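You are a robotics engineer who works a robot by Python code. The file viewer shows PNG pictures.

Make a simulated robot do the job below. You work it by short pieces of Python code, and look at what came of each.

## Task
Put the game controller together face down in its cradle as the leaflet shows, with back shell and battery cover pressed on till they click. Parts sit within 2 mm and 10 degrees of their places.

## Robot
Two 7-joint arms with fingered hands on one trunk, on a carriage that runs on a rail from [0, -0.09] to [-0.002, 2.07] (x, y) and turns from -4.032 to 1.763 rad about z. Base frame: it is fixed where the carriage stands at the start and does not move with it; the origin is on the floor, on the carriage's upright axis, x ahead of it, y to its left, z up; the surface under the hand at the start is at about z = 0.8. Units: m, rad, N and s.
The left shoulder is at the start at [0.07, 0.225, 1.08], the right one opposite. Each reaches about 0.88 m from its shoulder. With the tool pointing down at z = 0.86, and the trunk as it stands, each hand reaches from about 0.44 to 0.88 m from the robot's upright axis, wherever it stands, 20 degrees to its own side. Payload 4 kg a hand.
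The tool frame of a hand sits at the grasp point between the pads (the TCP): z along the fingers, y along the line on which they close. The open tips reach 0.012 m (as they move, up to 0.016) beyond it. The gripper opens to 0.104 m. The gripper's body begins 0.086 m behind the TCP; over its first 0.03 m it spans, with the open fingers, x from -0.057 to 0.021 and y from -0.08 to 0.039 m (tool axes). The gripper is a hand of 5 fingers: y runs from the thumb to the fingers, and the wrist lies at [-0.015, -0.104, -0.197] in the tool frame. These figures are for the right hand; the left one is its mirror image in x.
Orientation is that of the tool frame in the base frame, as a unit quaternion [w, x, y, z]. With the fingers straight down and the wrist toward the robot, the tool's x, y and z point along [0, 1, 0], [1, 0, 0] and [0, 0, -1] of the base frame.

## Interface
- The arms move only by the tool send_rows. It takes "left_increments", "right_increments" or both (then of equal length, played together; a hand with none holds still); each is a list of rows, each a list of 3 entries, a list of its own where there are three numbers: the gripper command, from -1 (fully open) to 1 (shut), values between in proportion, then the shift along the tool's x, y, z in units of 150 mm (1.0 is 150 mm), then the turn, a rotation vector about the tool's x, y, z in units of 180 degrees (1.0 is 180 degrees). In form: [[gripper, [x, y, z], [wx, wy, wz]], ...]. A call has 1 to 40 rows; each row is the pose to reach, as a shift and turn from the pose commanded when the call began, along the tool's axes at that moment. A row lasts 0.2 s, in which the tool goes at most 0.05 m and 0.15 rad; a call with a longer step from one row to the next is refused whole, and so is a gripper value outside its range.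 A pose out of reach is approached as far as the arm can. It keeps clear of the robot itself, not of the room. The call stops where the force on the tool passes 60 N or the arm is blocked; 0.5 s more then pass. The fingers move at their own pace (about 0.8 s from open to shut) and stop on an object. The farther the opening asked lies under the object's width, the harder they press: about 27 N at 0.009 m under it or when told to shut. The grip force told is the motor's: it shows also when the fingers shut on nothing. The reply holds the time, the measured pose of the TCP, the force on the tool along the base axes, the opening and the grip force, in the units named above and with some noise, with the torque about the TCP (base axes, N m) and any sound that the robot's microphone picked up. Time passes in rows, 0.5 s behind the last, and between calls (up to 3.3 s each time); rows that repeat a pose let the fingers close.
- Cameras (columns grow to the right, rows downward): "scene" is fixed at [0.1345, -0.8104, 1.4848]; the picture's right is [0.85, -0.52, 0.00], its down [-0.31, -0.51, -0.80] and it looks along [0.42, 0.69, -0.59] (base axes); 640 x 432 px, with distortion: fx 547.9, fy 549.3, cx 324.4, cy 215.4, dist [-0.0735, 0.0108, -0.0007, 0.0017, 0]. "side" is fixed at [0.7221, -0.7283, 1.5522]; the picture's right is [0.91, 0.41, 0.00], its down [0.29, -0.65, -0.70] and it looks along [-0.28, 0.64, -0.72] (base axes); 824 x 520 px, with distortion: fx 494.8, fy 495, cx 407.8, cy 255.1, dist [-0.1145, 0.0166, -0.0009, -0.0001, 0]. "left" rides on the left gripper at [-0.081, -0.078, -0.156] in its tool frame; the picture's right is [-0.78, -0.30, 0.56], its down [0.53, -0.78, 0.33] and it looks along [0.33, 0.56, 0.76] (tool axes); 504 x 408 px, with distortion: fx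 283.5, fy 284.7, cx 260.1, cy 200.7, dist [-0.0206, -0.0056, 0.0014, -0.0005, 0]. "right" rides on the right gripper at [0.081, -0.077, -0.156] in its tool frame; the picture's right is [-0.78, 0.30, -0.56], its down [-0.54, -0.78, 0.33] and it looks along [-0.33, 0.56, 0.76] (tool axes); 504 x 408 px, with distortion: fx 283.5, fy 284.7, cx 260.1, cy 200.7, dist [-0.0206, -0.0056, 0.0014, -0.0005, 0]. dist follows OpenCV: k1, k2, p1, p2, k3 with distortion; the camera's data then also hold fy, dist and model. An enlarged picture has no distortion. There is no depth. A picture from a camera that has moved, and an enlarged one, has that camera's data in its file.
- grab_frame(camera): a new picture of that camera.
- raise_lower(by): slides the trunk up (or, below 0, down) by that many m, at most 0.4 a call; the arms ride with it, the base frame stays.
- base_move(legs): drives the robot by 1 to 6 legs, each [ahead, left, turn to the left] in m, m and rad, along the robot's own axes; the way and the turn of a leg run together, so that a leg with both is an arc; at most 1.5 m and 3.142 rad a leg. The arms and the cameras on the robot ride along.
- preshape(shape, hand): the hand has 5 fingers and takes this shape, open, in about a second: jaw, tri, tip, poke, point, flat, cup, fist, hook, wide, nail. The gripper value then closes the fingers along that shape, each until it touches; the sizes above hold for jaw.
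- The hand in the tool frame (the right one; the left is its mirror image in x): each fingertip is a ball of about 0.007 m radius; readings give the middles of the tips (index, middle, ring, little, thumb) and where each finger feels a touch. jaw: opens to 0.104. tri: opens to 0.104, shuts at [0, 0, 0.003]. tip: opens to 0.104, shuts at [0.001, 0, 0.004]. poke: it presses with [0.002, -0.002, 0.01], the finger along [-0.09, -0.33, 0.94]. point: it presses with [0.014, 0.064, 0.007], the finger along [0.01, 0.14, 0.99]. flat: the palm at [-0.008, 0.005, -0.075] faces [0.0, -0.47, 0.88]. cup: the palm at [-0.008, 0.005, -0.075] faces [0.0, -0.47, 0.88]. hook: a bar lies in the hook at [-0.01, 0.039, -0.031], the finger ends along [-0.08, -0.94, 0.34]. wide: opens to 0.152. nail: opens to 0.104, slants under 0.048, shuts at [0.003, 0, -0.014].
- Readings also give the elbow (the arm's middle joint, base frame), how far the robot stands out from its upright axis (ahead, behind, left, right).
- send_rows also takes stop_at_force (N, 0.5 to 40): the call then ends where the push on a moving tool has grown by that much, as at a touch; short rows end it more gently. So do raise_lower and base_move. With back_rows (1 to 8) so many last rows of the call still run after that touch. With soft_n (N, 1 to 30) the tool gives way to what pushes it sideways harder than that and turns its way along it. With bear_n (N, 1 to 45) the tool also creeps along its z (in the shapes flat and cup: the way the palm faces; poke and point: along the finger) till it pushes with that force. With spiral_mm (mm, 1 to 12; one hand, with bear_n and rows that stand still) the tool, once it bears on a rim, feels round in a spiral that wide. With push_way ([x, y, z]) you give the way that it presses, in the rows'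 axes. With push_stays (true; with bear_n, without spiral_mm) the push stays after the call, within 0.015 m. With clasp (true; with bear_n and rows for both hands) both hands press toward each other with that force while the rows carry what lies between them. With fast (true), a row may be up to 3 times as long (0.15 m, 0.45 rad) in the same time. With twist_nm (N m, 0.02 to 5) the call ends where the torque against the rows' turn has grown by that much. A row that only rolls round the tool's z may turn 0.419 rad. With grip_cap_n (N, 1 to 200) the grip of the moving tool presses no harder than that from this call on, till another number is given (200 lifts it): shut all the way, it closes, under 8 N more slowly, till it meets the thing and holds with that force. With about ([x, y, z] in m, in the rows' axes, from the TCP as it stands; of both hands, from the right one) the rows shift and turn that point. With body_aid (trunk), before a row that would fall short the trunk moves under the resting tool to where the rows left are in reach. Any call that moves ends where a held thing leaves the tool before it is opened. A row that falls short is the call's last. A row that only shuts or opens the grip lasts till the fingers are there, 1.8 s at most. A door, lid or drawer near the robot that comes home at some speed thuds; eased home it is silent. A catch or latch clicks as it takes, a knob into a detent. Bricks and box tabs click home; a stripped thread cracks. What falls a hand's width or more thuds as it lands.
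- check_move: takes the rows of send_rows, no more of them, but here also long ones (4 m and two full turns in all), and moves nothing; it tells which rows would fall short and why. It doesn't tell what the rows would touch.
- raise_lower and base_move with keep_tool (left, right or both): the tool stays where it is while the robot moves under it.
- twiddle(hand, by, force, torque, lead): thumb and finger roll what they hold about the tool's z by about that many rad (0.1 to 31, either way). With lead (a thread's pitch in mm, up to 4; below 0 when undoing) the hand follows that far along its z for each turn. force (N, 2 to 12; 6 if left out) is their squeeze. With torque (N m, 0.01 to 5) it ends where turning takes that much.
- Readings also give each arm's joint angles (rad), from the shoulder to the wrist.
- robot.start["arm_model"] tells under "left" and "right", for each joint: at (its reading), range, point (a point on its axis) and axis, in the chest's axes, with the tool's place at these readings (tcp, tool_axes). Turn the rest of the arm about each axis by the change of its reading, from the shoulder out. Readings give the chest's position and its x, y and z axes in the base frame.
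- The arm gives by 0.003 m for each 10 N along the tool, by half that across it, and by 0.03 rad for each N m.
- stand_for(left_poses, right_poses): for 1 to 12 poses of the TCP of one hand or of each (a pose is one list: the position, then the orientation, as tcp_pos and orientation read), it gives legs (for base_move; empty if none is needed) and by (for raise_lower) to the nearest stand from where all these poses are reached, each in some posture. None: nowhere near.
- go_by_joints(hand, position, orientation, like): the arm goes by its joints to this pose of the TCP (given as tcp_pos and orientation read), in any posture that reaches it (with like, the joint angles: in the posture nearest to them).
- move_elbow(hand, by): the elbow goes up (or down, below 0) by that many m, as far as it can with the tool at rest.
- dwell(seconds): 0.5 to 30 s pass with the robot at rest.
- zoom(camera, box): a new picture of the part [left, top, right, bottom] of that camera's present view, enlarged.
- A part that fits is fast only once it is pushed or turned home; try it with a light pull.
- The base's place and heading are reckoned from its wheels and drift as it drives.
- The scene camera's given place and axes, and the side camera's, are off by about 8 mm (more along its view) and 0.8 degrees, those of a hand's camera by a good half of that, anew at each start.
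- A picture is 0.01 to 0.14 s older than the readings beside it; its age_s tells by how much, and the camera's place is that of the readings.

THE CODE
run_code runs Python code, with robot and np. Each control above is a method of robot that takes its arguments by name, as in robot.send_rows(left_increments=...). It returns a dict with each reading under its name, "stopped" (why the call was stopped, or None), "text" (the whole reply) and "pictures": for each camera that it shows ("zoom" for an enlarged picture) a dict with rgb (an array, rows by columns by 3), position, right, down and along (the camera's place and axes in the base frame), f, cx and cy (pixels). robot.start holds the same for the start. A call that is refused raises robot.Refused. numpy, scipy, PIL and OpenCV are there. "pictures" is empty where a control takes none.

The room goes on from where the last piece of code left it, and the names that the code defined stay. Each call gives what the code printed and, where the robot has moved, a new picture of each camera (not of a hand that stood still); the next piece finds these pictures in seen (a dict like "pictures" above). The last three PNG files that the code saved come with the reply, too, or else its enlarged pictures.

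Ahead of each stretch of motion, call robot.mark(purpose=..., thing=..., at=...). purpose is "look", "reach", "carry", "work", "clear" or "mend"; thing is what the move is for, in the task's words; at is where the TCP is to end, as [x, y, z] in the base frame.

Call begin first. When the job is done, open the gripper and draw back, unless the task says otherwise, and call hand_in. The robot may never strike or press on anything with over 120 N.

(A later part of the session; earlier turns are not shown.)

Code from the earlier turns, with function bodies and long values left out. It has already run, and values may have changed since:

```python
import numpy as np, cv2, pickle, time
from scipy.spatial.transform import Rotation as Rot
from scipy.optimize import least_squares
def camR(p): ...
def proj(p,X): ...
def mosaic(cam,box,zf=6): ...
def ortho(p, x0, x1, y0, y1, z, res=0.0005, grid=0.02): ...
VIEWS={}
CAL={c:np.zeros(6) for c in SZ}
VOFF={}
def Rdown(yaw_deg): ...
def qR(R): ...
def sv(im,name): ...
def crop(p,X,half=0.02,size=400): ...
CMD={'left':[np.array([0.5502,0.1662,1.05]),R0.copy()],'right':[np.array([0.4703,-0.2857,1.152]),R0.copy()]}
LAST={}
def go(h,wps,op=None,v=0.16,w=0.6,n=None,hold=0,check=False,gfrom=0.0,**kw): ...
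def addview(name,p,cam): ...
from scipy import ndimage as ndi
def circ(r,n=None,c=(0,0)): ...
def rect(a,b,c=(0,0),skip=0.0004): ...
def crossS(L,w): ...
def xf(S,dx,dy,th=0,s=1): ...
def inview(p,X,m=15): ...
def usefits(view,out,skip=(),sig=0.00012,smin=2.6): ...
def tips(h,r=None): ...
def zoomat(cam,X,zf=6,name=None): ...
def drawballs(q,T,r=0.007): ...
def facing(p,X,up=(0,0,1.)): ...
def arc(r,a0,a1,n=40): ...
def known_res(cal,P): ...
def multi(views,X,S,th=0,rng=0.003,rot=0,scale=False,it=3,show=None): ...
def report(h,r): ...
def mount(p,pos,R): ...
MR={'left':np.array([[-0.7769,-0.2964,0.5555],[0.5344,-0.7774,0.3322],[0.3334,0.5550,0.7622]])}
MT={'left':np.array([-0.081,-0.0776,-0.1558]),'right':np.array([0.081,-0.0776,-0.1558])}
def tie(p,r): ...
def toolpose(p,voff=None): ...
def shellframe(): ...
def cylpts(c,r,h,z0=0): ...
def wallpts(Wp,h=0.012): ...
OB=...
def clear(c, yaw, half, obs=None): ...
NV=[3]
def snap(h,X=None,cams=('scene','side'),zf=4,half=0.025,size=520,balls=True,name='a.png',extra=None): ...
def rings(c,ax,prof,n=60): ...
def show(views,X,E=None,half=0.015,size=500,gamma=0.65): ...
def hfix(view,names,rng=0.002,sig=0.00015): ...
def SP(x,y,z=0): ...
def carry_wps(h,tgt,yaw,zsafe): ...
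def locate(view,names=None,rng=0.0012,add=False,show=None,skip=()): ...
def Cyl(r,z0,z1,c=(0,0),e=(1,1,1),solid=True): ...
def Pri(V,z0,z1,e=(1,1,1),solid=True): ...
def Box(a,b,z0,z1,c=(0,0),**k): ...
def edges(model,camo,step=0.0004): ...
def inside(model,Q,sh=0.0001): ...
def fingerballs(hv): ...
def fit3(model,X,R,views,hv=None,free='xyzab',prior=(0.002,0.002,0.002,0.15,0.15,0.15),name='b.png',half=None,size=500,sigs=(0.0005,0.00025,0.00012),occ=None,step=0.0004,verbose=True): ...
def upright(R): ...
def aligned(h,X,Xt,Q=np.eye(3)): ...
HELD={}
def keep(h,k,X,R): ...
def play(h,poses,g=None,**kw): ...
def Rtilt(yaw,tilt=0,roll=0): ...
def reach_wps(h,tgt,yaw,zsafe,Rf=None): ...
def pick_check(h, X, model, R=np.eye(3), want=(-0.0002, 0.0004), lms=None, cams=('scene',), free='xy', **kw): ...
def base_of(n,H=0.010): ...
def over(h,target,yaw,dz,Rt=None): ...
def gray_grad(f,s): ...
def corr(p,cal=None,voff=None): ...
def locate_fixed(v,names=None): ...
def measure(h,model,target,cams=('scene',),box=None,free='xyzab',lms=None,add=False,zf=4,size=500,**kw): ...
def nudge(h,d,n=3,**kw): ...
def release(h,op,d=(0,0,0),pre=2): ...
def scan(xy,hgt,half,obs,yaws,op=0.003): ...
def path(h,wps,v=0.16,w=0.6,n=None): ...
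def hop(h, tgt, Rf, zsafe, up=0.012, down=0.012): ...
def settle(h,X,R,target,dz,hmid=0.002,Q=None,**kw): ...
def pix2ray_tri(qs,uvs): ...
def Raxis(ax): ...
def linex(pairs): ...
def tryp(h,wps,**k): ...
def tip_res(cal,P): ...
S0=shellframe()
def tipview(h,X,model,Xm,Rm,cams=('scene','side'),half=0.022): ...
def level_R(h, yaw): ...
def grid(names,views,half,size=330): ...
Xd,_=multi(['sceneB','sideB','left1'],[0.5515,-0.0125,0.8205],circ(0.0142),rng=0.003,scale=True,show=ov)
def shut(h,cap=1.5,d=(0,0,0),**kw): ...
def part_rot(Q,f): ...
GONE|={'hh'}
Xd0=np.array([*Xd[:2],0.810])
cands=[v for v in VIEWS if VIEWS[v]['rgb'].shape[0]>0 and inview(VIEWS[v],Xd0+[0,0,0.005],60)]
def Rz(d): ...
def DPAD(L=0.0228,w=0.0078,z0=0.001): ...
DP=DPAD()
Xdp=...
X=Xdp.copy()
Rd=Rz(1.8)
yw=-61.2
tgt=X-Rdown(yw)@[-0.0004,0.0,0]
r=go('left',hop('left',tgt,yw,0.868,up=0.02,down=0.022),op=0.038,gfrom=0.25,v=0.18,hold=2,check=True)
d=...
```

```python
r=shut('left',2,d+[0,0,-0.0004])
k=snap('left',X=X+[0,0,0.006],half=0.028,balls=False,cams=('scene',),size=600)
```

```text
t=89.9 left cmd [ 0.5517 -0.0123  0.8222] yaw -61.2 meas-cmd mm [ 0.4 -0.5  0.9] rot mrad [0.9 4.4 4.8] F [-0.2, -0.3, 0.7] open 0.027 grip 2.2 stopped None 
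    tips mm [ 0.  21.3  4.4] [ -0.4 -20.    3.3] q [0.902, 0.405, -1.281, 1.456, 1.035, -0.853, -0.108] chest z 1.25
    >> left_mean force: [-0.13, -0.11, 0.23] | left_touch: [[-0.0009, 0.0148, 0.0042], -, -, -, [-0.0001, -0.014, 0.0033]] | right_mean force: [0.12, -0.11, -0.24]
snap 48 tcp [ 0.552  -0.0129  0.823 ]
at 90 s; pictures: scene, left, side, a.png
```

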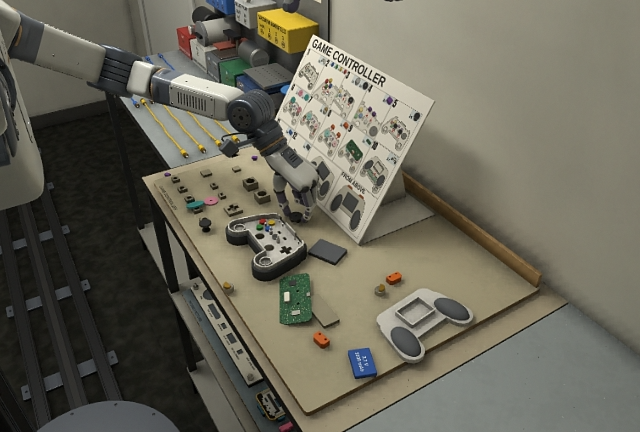

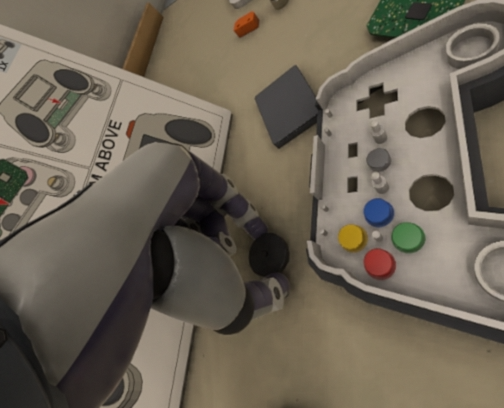

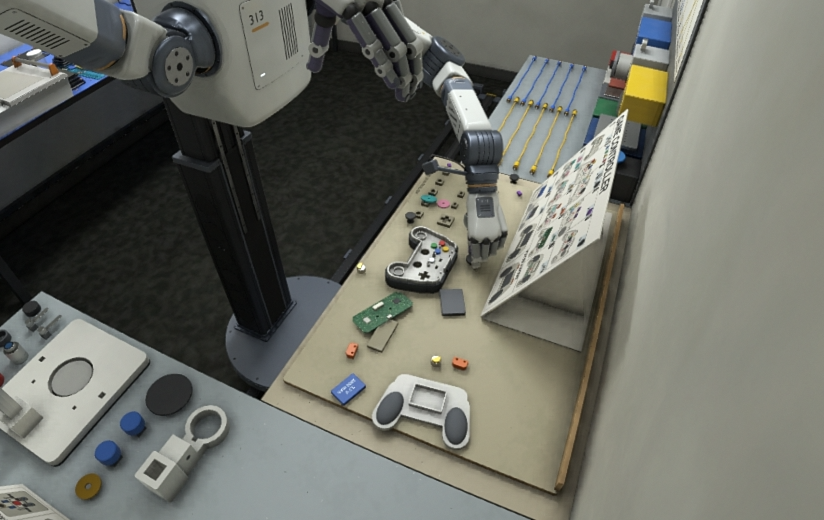

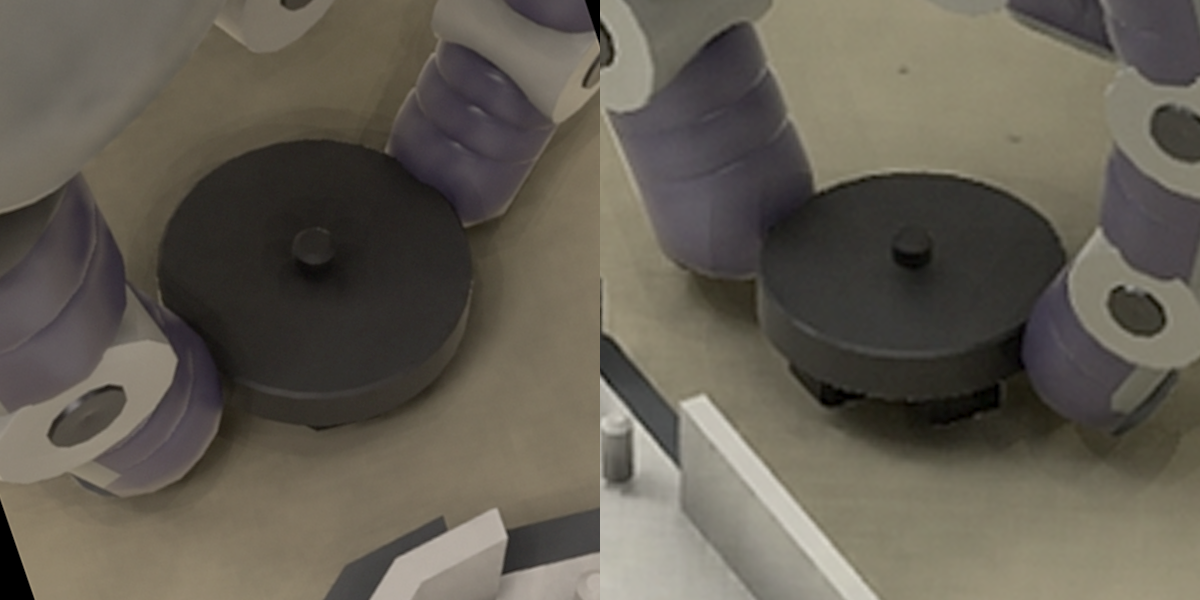

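```python
HELD['left']=(np.array([-0.0008,0.0004,0.0129]),Rdown(yw).T@Rd)
hole=SP(0,-42); yw=27; tgt=over('left',hole,yw,0.008)
robot.mark(purpose='carry',thing='d-pad',at=[float(v) for v in over('left',hole,yw,0.0)])
r=go('left',hop('left',tgt,yw,0.872,up=0.022,down=0.014),v=0.15,w=0.65,hold=2,check=True,grip_cap_n=3)
if r: Xb,Rb=measure('left',DP,hole,cams=('scene','side'),free='xyzabc',box=[150,130,400,408])
```

```text
t=94.0 left cmd [ 0.4792 -0.1052  0.8487] yaw 27.0 meas-cmd mm [0.3 0.  1. ] rot mrad [-1.  -1.7  1.2] F [-0.4, -0.1, 0.7] open 0.0288 grip 3.0 stopped None 
    tips mm [ 0.2 21.6  4.3] [ -0.4 -20.    3.3] q [0.805, -0.093, -1.368, 1.457, 0.134, -1.862, 1.749] chest z 1.2497
    >> left_mean force: [0.4, -0.23, 0.13] | left_touch: [[-0.0012, 0.0146, 0.0036], -, -, -, [0.0001, -0.0124, 0.004]] | right_mean force: [0.06, 0.53, 0.3]
left49 landmarks {'sl2': 0.03} voff [-0.05  0.05  0.04 -0.65 -0.33 -0.43] tcp [ 0.4787 -0.1056  0.849 ]
scene49 shift [0.24 0.15 0.  ] 2 sd [0.04 0.05]
fit X [ 0.4805 -0.1066  0.8358] axis [-0.007  0.012  1.   ] tilt 0.8 yaw 87.6 scores [(317, 2.9), (301, 2.91), (380, 2.11)]
view 49 part - target mm [ 0.57 -0.88  8.04] in tool [-1.76  1.08 13.17] tcp-cmd [-0.52 -0.33  0.3 ]
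at 94 s; pictures: scene, left, side, b.png
```

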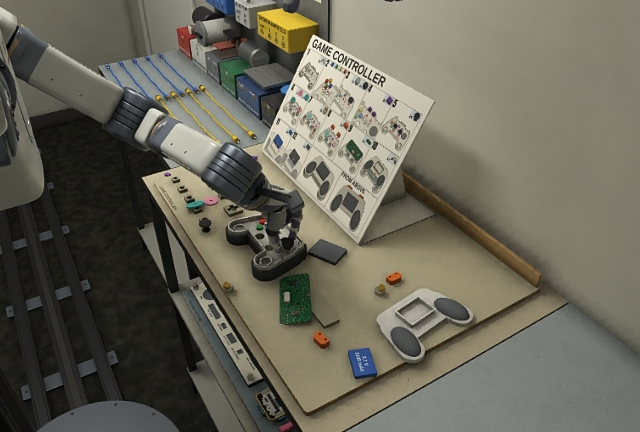

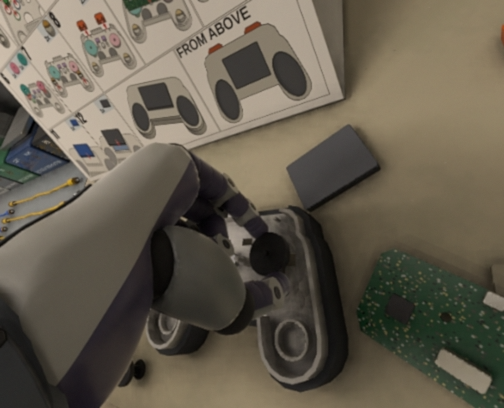

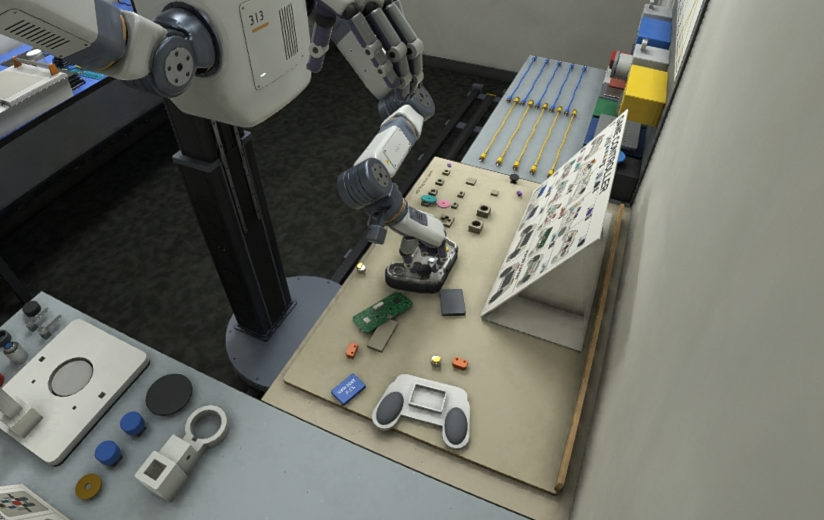

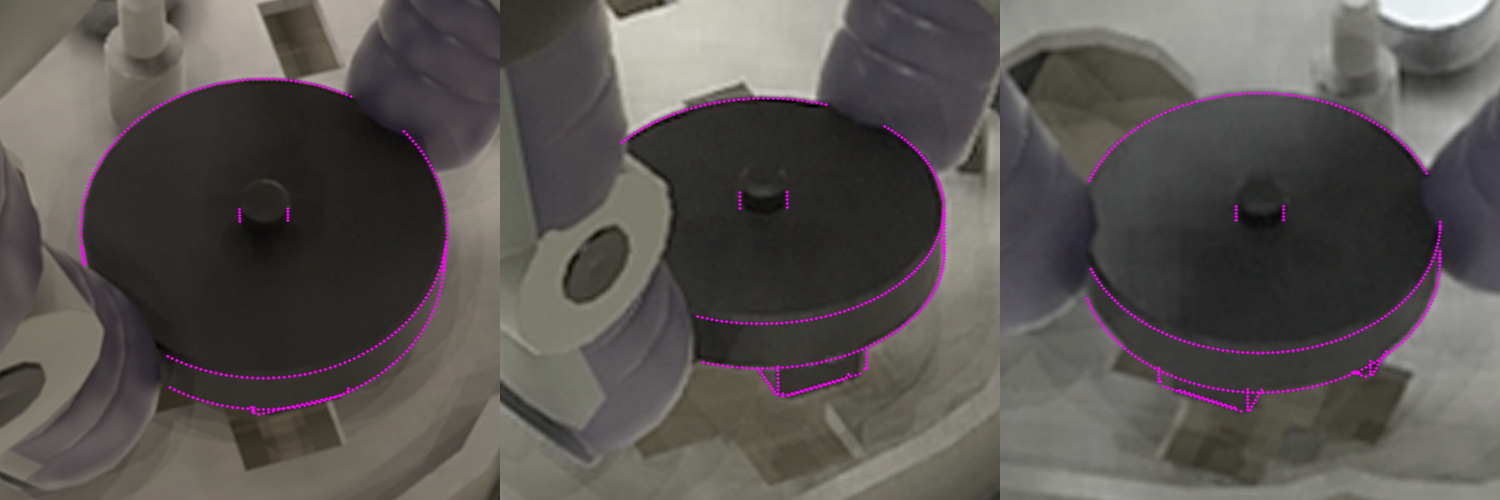

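```python
opx=[(348,162),(296,175),(258,212),(247,255),(246,283),(222,310),(208,347),(143,678),(143,725),(167,778),(213,811),(270,818),(333,808),(378,768),(400,705),(418,625)]
WO=np.array([[0.54-r*0.00016-0.4802,0.038-c*0.00016+0.0634] for c,r in opx])
def offset_poly(V,d):
    o=[]
    for i in range(len(V)):
        ns=[]
        for a,b in ((i-1,i),(i,i+1)):
            if a>=0 and b<len(V): t=V[b]-V[a]; t/=np.linalg.norm(t); ns.append(np.array([-t[1],t[0]]))
        n=np.mean(ns,0); o.append(V[i]+n*d/(n@ns[0])/1 if len(ns)==1 else V[i]+n*d/(n@n))
    return np.array(o)
def fullwall(WO): return np.vstack([WO,(WO*[1,-1])[::-1]])
def lineS(V,step=0.0005,skip=0.0005):
    o=[]
    for a,b in zip(V,V[1:]):
        L=np.linalg.norm(b-a); d=(b-a)/L
        for t in np.linspace(skip,L-skip,max(2,int(L/step))): o.append([*(a+d*t),d[1],-d[0]])
    return np.array(o)
GRD=[]
for v in ['scene0','side0','left1']:
    im=ortho(corr(VIEWS[v]),S0[0]-0.08,S0[0]+0.045,S0[1]-0.085,S0[1]+0.085,S0[2]+0.012,0.0001,None); f=np.sqrt(im.astype(np.float32).mean(2)+4)*16
    GRD.append((im,[-ndi.gaussian_filter(f,2.5,order=o) for o in((1,0),(0,1))]))
def wscore(WO,th=0.0024):
    V=fullwall(WO); s=0
    for S,sg in((lineS(V),1),(lineS(offset_poly(V,SGN*th)),-1)):
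        co=[(0.045-S[:,0])/1e-4,(0.085-S[:,1])/1e-4]
        for im,(gx,gy) in GRD: s+=np.tanh(np.abs(ndi.map_coordinates(gx,co,order=1)*S[:,2]+ndi.map_coordinates(gy,co,order=1)*S[:,3])/4).sum()
    return s
SGN=1 if np.linalg.norm(offset_poly(fullwall(WO),0.002)[7]-[-0.049,0.057])<np.linalg.norm(WO[7]-[-0.049,0.057]) else -1
for stp in [0.0004,0.0002,0.0002,0.0001,0.0001]:
    for i in range(len(WO)):
        best=(wscore(WO),WO[i].copy())
        for dx in(-stp,0,stp):
            for dy in(-stp,0,stp):
                W2=WO.copy(); W2[i]+=[dx,dy]; s=wscore(W2)
                if s>best[0]: best=(s,W2[i].copy())
        WO[i]=best[1]
print((WO*1e3).round(1),[round(wscore(WO,t)) for t in(0.002,0.0022,0.0024,0.0026,0.0028)])
im=GRD[2][0].copy(); V=fullwall(WO)
for S in(lineS(V,0.001),lineS(offset_poly(V,SGN*0.0024),0.001)):
    for q in S: cv2.circle(im,(int((0.085-q[1])/1e-4),int((0.045-q[0])/1e-4)),1,(255,0,255),-1)
sv(im,'a.png')
```

```text
[[ 34.2  45.2]
 [ 32.   53.6]
 [ 26.3  59.6]
 [ 18.5  61.9]
 [ 14.9  62.1]
 [ 10.7  65.9]
 [  4.5  68.5]
 [-48.6  79. ]
 [-55.9  78.1]
 [-63.9  73.9]
 [-69.1  67. ]
 [-71.1  58.7]
 [-69.1  48.7]
 [-62.5  40.9]
 [-53.8  37.3]
 [-40.   34.8]] [3150, 3875, 4187, 4141, 3874]
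at 94 s; pictures: a.png
```

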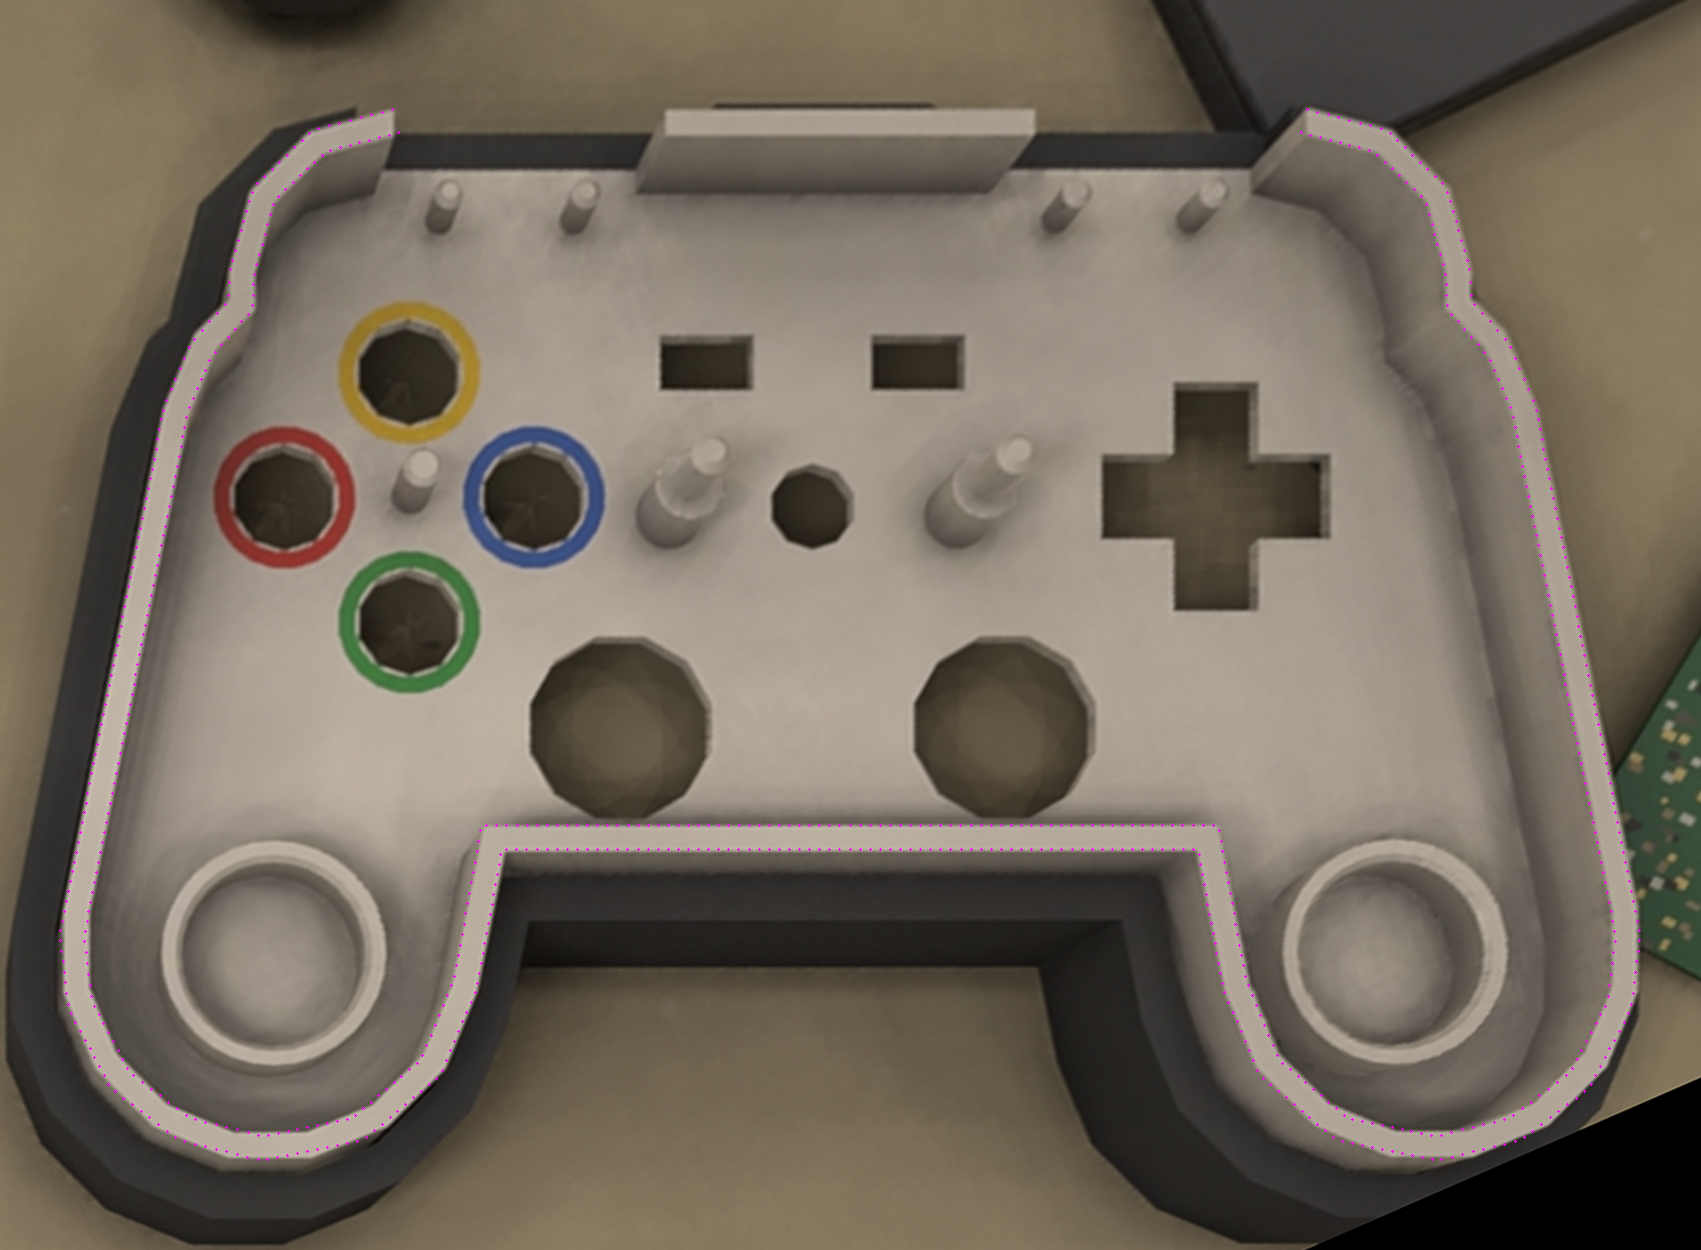

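```python
def to3(S,z,sign): return np.c_[S[:,:2],np.full(len(S),z),S[:,2:]*sign,np.zeros(len(S))]
def shell_edges():
    # point, and normal toward the brighter side
    V=fullwall(WO); E=[to3(lineS(V,0.001),0.012,-SGN),to3(lineS(offset_poly(V,SGN*0.00245),0.001),0.012,SGN),to3(rect(0.0024,0.037,(0.0328,0))[::2],0.012,-1)]
    for n,c in(('m1',(-0.049,0.057)),('m2',(-0.049,-0.057))):
        if n not in GONE: E+=[to3(circ(0.0114,60,c),0.0068,-1),to3(circ(0.0094,50,c),0.0068,1)]
    for n,S in dict(s1=circ(0.00945,50,(-0.024,0.02)),s2=circ(0.00945,50,(-0.024,-0.02)),sl1=rect(0.0056,0.0096,(0.014,0.011)),sl2=rect(0.0056,0.0096,(0.014,-0.011)),cross=xf(crossS(0.0238,0.0088),0,-0.042)).items():
        if n not in GONE: E.append(to3(S,0,1))
    return np.vstack(E)
def corr(p,cal=None,voff=None):
    if p.get('corrected'): return p
    c=CAL[p['cam']] if cal is None else cal
    q=dict(p)
    if 'tcp' in p:
        t,Rt=toolpose(p,voff); R=MR[p['cam']]@Rt.T; pos=t+Rt@MT[p['cam']]
    else: R=camR(p); pos=p['position']
    pos=pos+R.T@c[3:]; R=Rot.from_rotvec(c[:3]).as_matrix()@R
    if 'srot' in p:
        Q=Rz(-np.degrees(p['srot'])); pos=S0+Q@(pos-p['shift']-S0); R=R@Q.T
    elif 'shift' in p: pos=pos-p['shift']
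    q['position']=pos; q['right'],q['down'],q['along']=R; q['corrected']=True
    return q
def regshell(v,show=None,E=None,verbose=True):
    p=VIEWS[v]; E=shell_edges() if E is None else E; P=S0+E[:,:3]; Nn=E[:,3:]; hand='tcp' in p
    g=np.sqrt(p['rgb'].astype(np.float32).mean(2)+4)*16; H,W=g.shape
    x=VOFF.get(v,np.zeros(6)).copy() if hand else np.zeros(3)
    def cam(x): return corr(p,None,x) if hand else corr(dict(p,shift=np.r_[x[:2],0],srot=x[2]))
    pr=np.array([0.001,0.001,0.003,0.0008,0.0008,0.0006]) if hand else np.array([0.0005,0.0005,0.004])
    for rad in(0.0012,0.0007,0.0004):
        q=cam(x); uv=proj(q,P); T3=np.cross(Nn,[0,0,1.]); tt=proj(q,P+T3*1e-4)-uv; tt/=np.linalg.norm(tt,axis=1)[:,None]; n=np.c_[-tt[:,1],tt[:,0]]
        n*=np.sign(((proj(q,P+Nn*1e-4)-uv)*n).sum(1))[:,None]
        ppm=q['f']/np.linalg.norm(P-q['position'],axis=1); gs=ndi.gaussian_filter(g,max(0.8,0.00012*np.median(ppm)))
        s=np.linspace(-1,1,41)[None,:]*(rad+0.0002)*ppm[:,None]; xy=uv[:,None]+s[...,None]*n[:,None]
        prof=ndi.map_coordinates(gs,[xy[...,1],xy[...,0]],order=1); dpr=np.gradient(prof,axis=1)/((rad+0.0002)/20/1e-4)
        j=dpr[:,3:-3].argmax(1)+3; i=np.arange(len(j)); a,b,c=dpr[i,j-1],dpr[i,j],dpr[i,j+1]
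        off=np.clip(0.5*(a-c)/np.minimum(a-2*b+c,-1e-6),-1,1); sj=(j+off-20)/20*(rad+0.0002)*ppm
        ok=(b>1.5)&(j>3)&(j<37)&(uv[:,0]>12)&(uv[:,0]<W-12)&(uv[:,1]>12)&(uv[:,1]<H-12)&(prof.min(1)>40)
        m=uv+sj[:,None]*n; w=np.minimum(1,b/5)
        def res(x):
            e=((proj(cam(x),P[ok])-m[ok])*n[ok]).sum(1)/ppm[ok]/0.00012
            return np.r_[w[ok]*np.sign(e)*np.sqrt(np.log1p(e**2))*0.5,x/pr]
        x=least_squares(res,x,x_scale=1e-3).x
    e=((proj(cam(x),P[ok])-m[ok])*n[ok]).sum(1)/ppm[ok]*1e3
    if hand: VOFF[v]=x
    else: p['shift']=np.r_[x[:2],0]; p['srot']=x[2]
    if verbose: print(v,'edges',int((np.abs(e)<0.2).sum()),'/',ok.sum(),'med err %.2f'%np.median(np.abs(e)),'x',(x*1e3).round(2),('tcp %s'%toolpose(p)[0]) if hand else '')
    if show:
        im=p['rgb'].copy()
        for u,w_ in proj(corr(p),P[ok]): cv2.circle(im,(int(u),int(w_)),1,(255,0,255),-1)
        sv(im,show)
def measure(h,model,target,cams=('scene','side'),box=None,free='xyzab',zf=4,size=500,**kw):
    r=LAST['r']; k=NV[0]; NV[0]+=1; hv=h+str(k)
    p=addview(hv,mosaic(h,box or ([170,60,470,408] if h=='left' else [34,60,334,408]),zf),h); tie(p,r); regshell(hv)
    t,Rt=toolpose(p); X=t+Rt@HELD[h][0]; R=Rt@HELD[h][1]
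    for c in cams: zoomat(c,(X+SP(-18,0,12))/2,6,c+str(k)); regshell(c+str(k))
    X,R=fit3(model,X,R,[hv]+[c+str(k) for c in cams],hv=hv,free=free,size=size,**kw)
    keep(h,k,X,R); print('view',k,'part - target mm',((X-target)*1e3).round(2),'in tool',(HELD[h][0]*1e3).round(2),'tcp-cmd',((t-CMD[h][0])*1e3).round(2))
    return X,R
for v in ['scene0','side0','left1','sceneB','sideB','scene35','side35','scene44','side44','scene47','scene48']:
    regshell(v)
for v in ['scene0','side0','sceneB','sideB','scene47','scene48']: VIEWS[v].pop('shift'); VIEWS[v].pop('srot')
for v in ['scene47','scene48']: fit3(DP,Xdp,Rd,[v],free='xyc',name=None,sigs=(0.0004,0.0002,0.00012),hv='left48')
Xb,Rb=measure('left',DP,hole,free='xyzabc',size=520)
```

```text
scene0 edges 1202 / 1399 med err 0.08 x [-0.    0.01  0.76] 
side0 edges 1198 / 1434 med err 0.10 x [-0.01 -0.02  0.11] 
left1 edges 1134 / 1431 med err 0.10 x [ 0.59 -0.03 -0.08  0.92 -0.54 -0.13] tcp [0.4693 0.06   0.9698]
sceneB edges 1239 / 1421 med err 0.08 x [ 0.31 -0.06 -1.6 ] 
sideB edges 1203 / 1458 med err 0.10 x [ 0.3  -0.07 -2.18] 
scene35 edges 941 / 1126 med err 0.08 x [ 0.36 -0.03 -0.49] 
side35 edges 1069 / 1290 med err 0.10 x [ 0.36 -0.17 -2.21] 
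scene44 edges 917 / 1138 med err 0.09 x [ 0.14  0.14 -0.06] 
side44 edges 775 / 954 med err 0.09 x [ 0.09  0.15 -1.95] 
scene47 edges 858 / 906 med err 0.05 x [ 0.02  0.02 -0.35] 
scene48 edges 754 / 811 med err 0.05 x [ 0.05  0.03 -0.02] 
fit X [ 0.5507 -0.0128  0.81  ] axis [0. 0. 1.] tilt 0.0 yaw 3.9 scores [(428, 2.38)]
fit X [ 0.5515 -0.014   0.81  ] axis [0. 0. 1.] tilt 0.0 yaw 4.4 scores [(404, 2.56)]
left50 edges 485 / 633 med err 0.09 x [-0.19  0.18  0.95 -0.63 -0.31 -0.51] tcp [ 0.4787 -0.1055  0.8489]
scene50 edges 823 / 1051 med err 0.10 x [ 0.05  0.08 -0.9 ] 
side50 edges 546 / 706 med err 0.11 x [ 0.14  0.08 -1.87] 
fit X [ 0.4805 -0.1068  0.8359] axis [-0.009  0.013  1.   ] tilt 0.9 yaw 87.2 scores [(321, 2.9), (304, 2.92), (388, 2.1)]
view 50 part - target mm [ 0.6  -1.03  8.18] in tool [-1.93  1.01 12.95] tcp-cmd [-0.5  -0.31  0.22]
at 94 s; pictures: b.png
```

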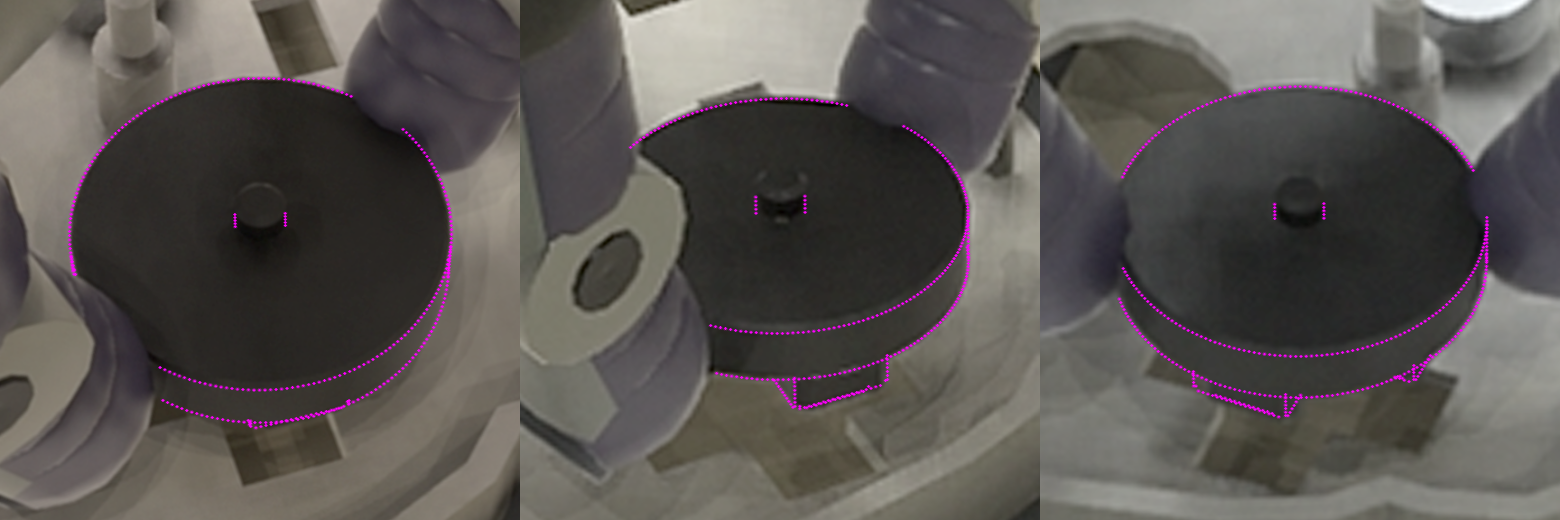

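```python
def armview(v,X,R,gamma=0.5,half=0.009,size=540):
    c=X+R@np.array([0,0,0.002]); pts=[X+R@np.array([a,b,0.001]) for a,b in[(0.0114,0),(-0.0114,0),(0,0.0114),(0,-0.0114)]]
    e=min(pts,key=lambda q:q[1]); q=crop(VIEWS[v],e,half,size); im=(255*(q['rgb']/255.)**gamma).astype(np.uint8); im=np.clip((im.astype(float)-60)*1.9,0,255).astype(np.uint8)
    Rn=Rz(0)
    for a in(-0.0039,0,0.0039):
        for z in(0,0.001,0.003):
            u,w=proj(q,X+np.array([a,-0.0114,z]))[0]; cv2.circle(im,(int(u),int(w)),2,(255,0,255),-1)
    return im
top_=np.hstack([armview(v,Xb,Rb) for v in ['scene50','side50','left50']])
X47=np.array([0.5508,-0.0128,0.81]); X48=np.array([0.5515,-0.014,0.81])
bot=np.hstack([armview('sceneB',X47,Rd),armview('sideB',X47,Rd),armview('scene48',X48,Rd)])
sv(np.vstack([top_,bot]),'a.png')
```

```text
at 94 s; pictures: a.png
```

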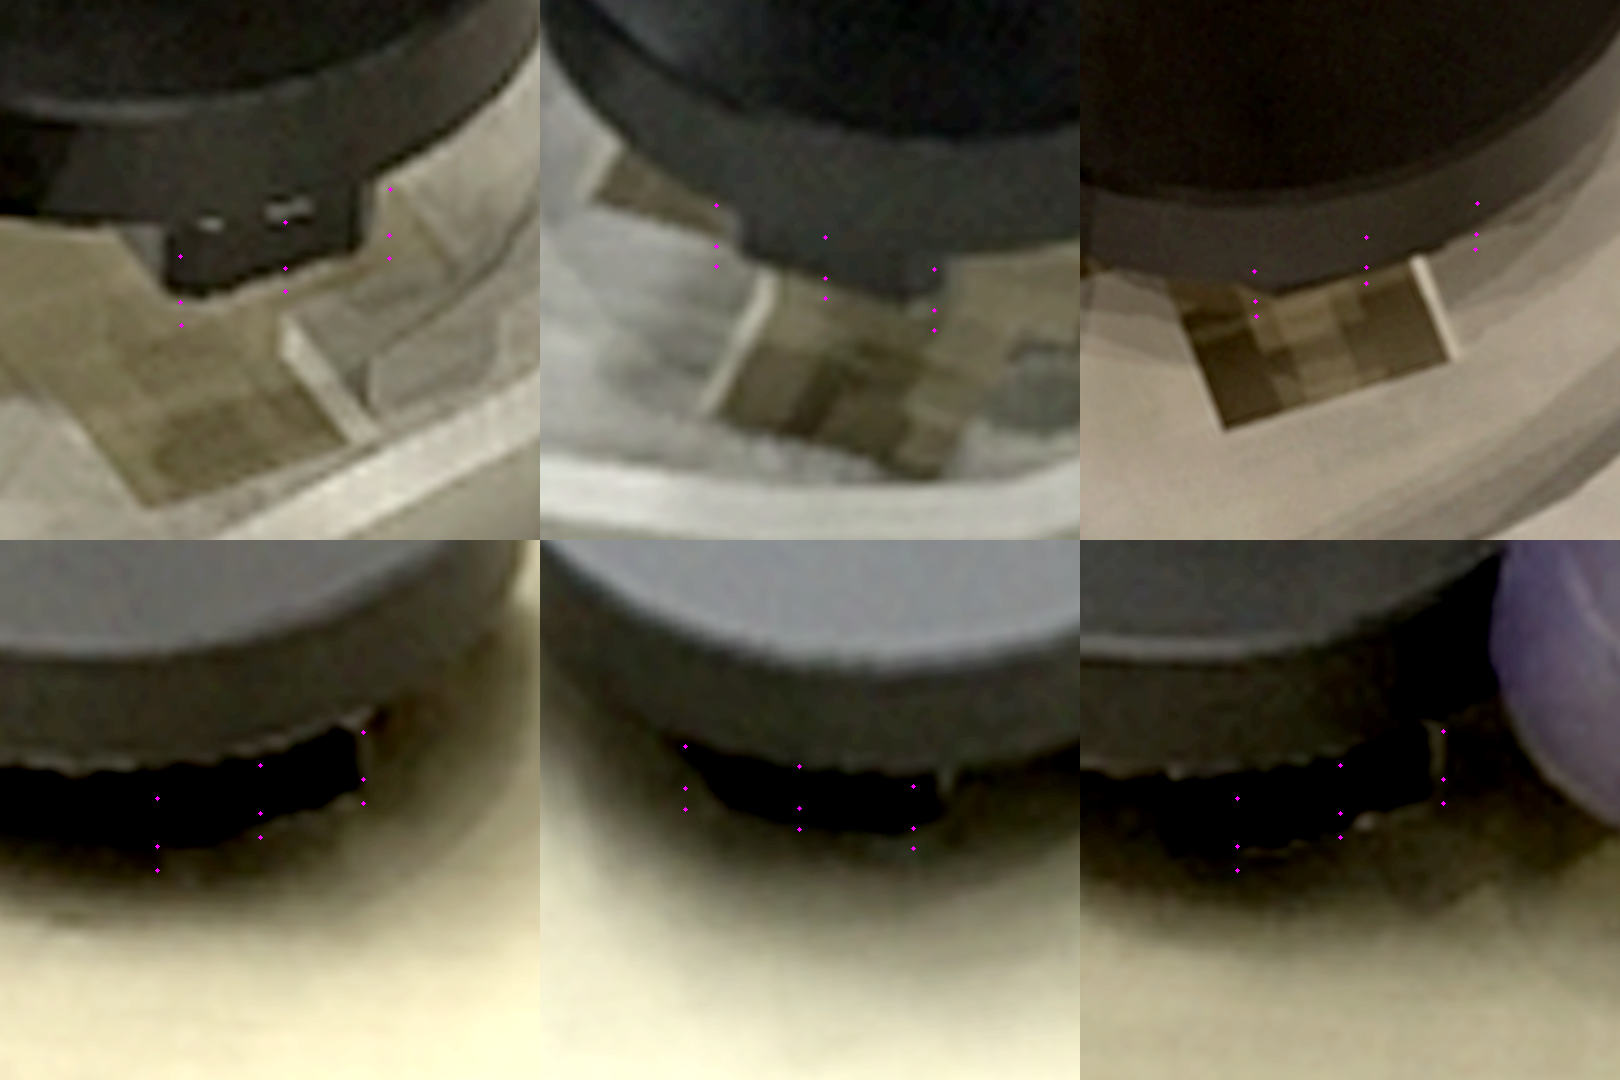

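```python
DP=[Cyl(0.0145,0.0061,0.0107),Box(0.0205,0.0073,0,0.0061,e=(1,0,1)),Box(0.0073,0.0205,0,0.0061,e=(1,0,1)),Cyl(0.0019,0.0107,0.0128,e=(0,0,1))]
t,Rt=toolpose(VIEWS['left50']); HELD['left']=(HELD['left'][0],Rt.T@Rz(2.8)@Rb)
r=settle('left',Xb,Rb,hole,0.0012)
Xb,Rb=measure('left',DP,hole,free='xyzabc',size=520)
```

```text
t=95.3 left cmd [ 0.4786 -0.1042  0.8417] yaw 27.0 meas-cmd mm [ 0.1 -0.6  1.5] rot mrad [0.  0.  1.2] F [0.8, -0.1, 0.0] open 0.0288 grip 3.5 stopped None 
    tips mm [ 0.2 21.6  4.3] [ -0.4 -20.    3.3] q [0.881, -0.077, -1.466, 1.452, 0.248, -1.834, 1.843] chest z 1.2497
    >> left_touch: [[-0.0008, 0.0147, 0.004], -, -, -, [-0.0002, -0.0125, 0.003]]
left51 edges 443 / 583 med err 0.10 x [-0.31 -0.26 -1.18 -0.45  0.09  0.41] tcp [ 0.4781 -0.1045  0.8435]
scene51 edges 805 / 1040 med err 0.10 x [ 0.06  0.09 -0.55] 
side51 edges 536 / 692 med err 0.11 x [ 0.09  0.16 -1.82] 
fit X [ 0.4799 -0.1058  0.8306] axis [-0.011  0.015  1.   ] tilt 1.1 yaw 88.9 scores [(297, 2.7), (289, 2.6), (358, 2.09)]
view 51 part - target mm [ 0.03 -0.03  2.82] in tool [-1.95  1.07 12.96] tcp-cmd [-0.53 -0.32  1.86]
at 95 s; pictures: scene, left, side, b.png
```

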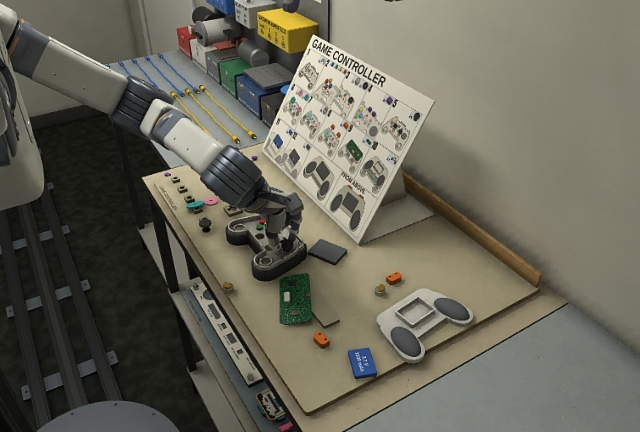

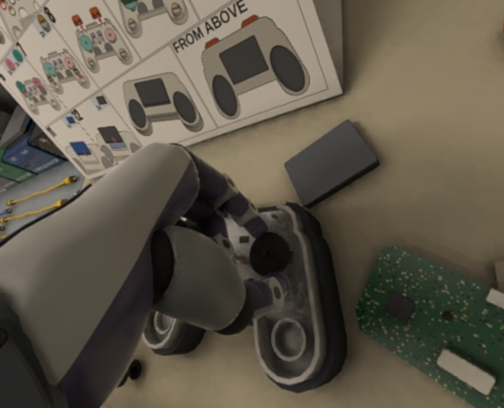

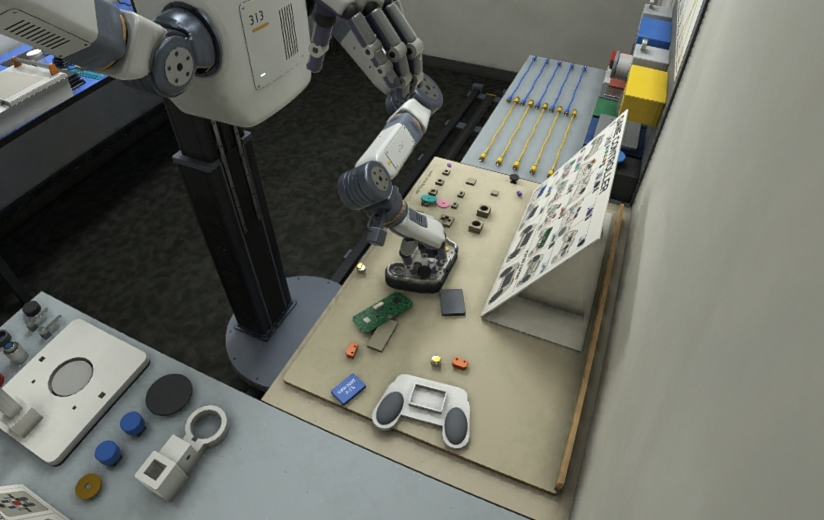

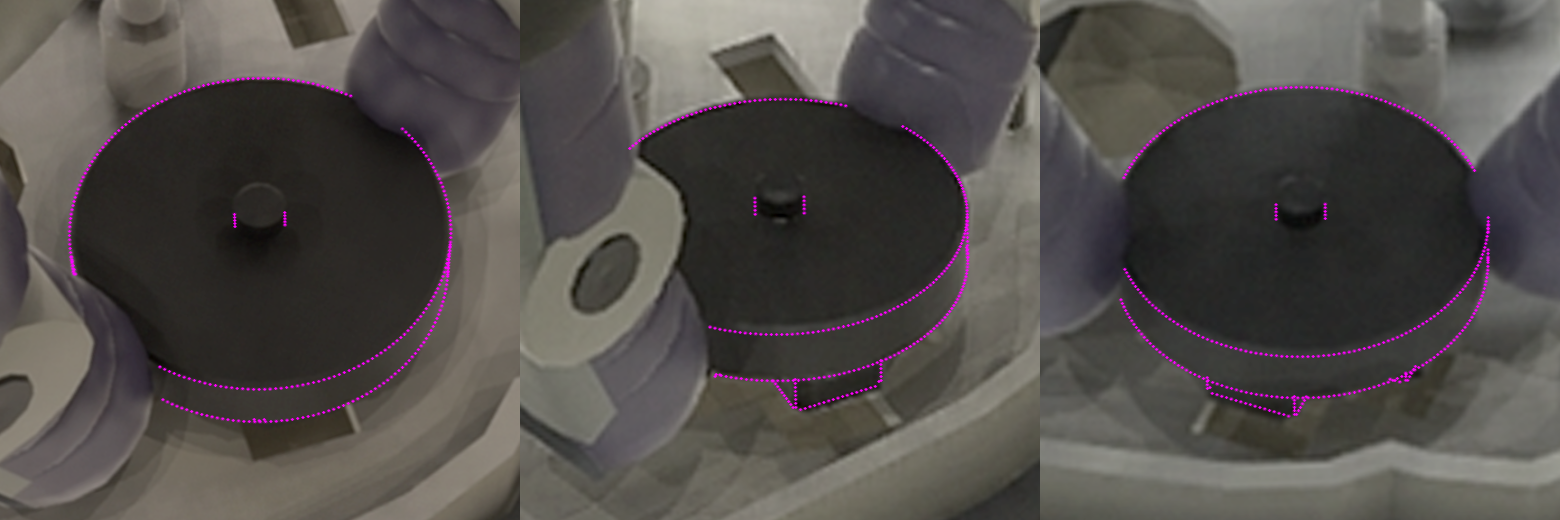

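```python
r=nudge('left',(0,0,-3.0),n=4)
Xb,Rb=measure('left',DP,hole,free='xyzabc',size=520)
```

```text
t=96.4 left cmd [ 0.4786 -0.1042  0.8387] yaw 27.0 meas-cmd mm [ 0.6 -0.4  1.4] rot mrad [-2.8 -0.7  1.2] F [0.1, 0.0, 0.7] open 0.0288 grip 3.1 stopped None 
    tips mm [-1.8 19.5  3.7] [ -0.4 -20.    3.3] q [0.92, -0.073, -1.52, 1.445, 0.305, -1.812, 1.892] chest z 1.2504
    >> left_touch: [[-0.001, 0.0166, 0.004], -, -, -, [-0.0009, -0.015, 0.0041]]
left52 edges 410 / 540 med err 0.09 x [-0.11 -0.24 -1.04 -1.09 -0.05  0.12] tcp [ 0.4779 -0.1047  0.84  ]
scene52 edges 799 / 1022 med err 0.10 x [ 0.05  0.13 -0.54] 
side52 edges 512 / 705 med err 0.11 x [ 0.07  0.17 -2.17] 
fit X [ 0.4796 -0.106   0.8271] axis [-0.013  0.015  1.   ] tilt 1.1 yaw 88.5 scores [(285, 2.5), (276, 2.44), (328, 2.1)]
view 52 part - target mm [-0.27 -0.22 -0.67] in tool [-1.96  0.98 12.89] tcp-cmd [-0.76 -0.45  1.3 ]
at 96 s; pictures: scene, left, side, b.png
```

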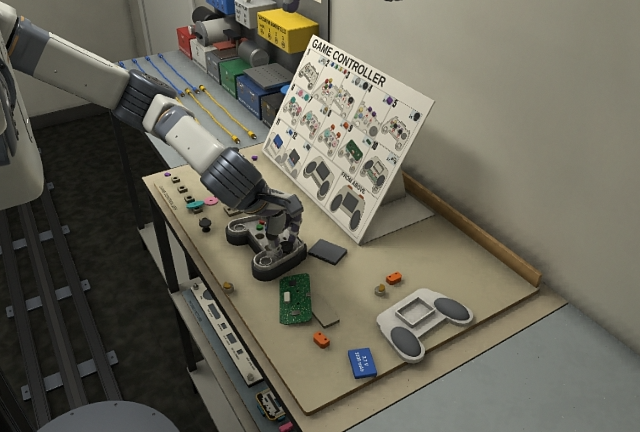

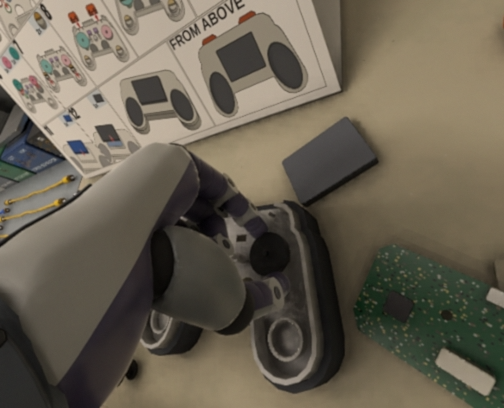

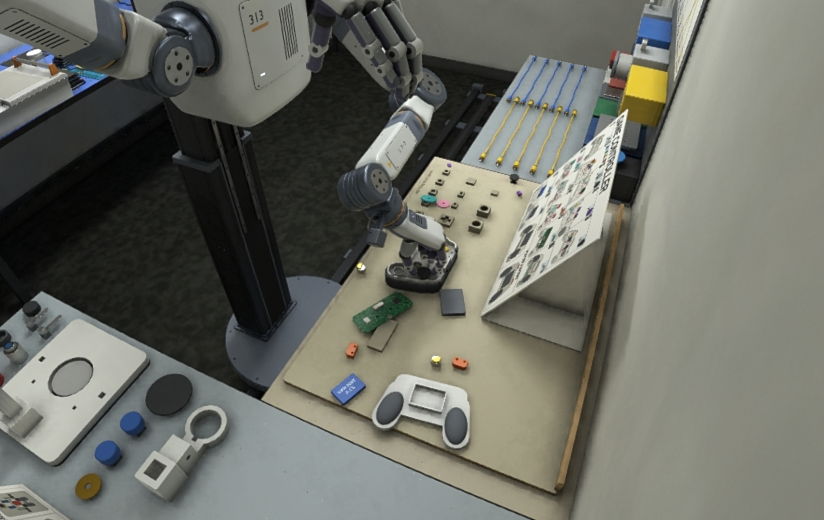

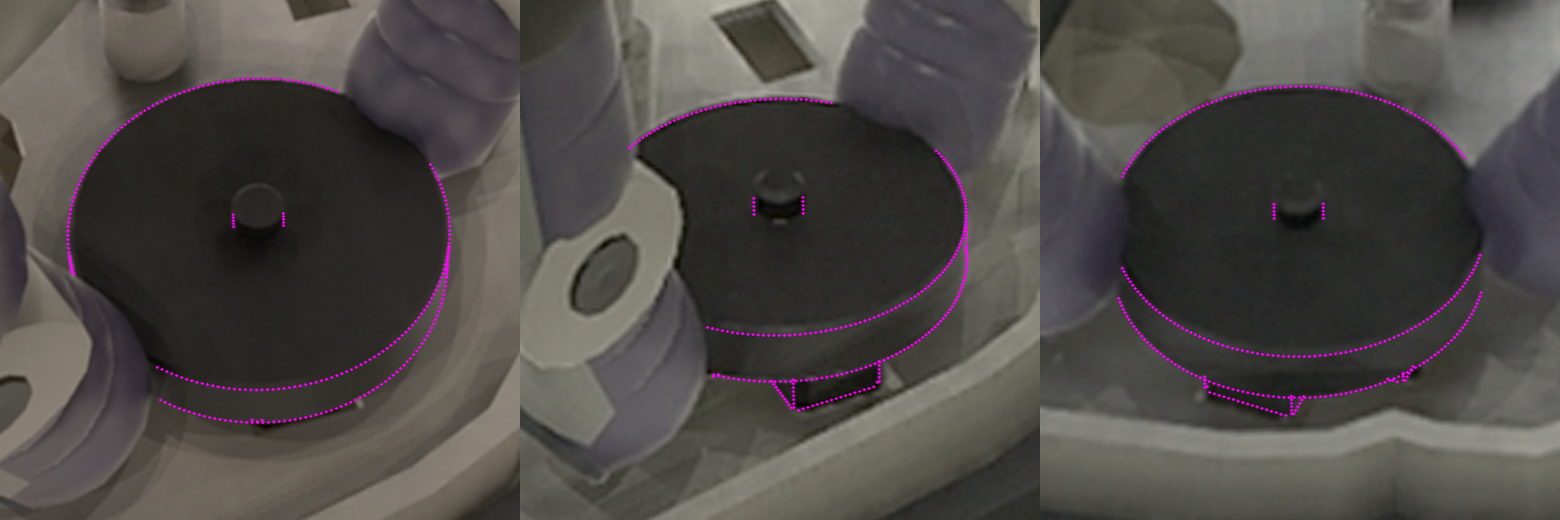

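```python
r=release('left',0.033,(0.15,0.15,0.2),pre=1)
k=snap('left',X=hole+[0,0,0.004],half=0.026,balls=False)
for c in ['scene','side']: regshell(c+str(k))
Xb,Rb=fit3([Cyl(0.0145,0.0061,0.0107)],hole-[0,0,0.006],np.eye(3),['scene%d'%k,'side%d'%k],hv='left%d'%k); print((Xb-hole)*1e3)
```

```text
t=97.7 left cmd [ 0.4788 -0.1041  0.8389] yaw 27.0 meas-cmd mm [ 0.4 -0.6  1.3] rot mrad [-2.8 -0.7  1.2] F [0.2, -0.3, 0.8] open 0.0308 grip 0.1 stopped None 
    tips mm [-1.3 21.8  4.4] [  0.1 -20.7   3.6] q [0.92, -0.073, -1.52, 1.445, 0.305, -1.812, 1.892] chest z 1.2503
    >> left_touch: [[-0.0042, 0.0239, 0.0121], -, -, -, [-0.0037, -0.0243, 0.012]]
snap 53 tcp [ 0.4789 -0.1047  0.8399]
scene53 edges 729 / 907 med err 0.10 x [ 0.01  0.09 -0.8 ] 
side53 edges 516 / 690 med err 0.11 x [ 0.13  0.05 -1.81] 
fit X [ 0.4797 -0.1061  0.8222] axis [-0.005  0.011  1.   ] tilt 0.7 yaw 0.0 scores [(246, 3.11), (326, 2.21)]
[-0.1939 -0.3253 -5.5775]
at 98 s; pictures: scene, left, side, a.png, b.png
```

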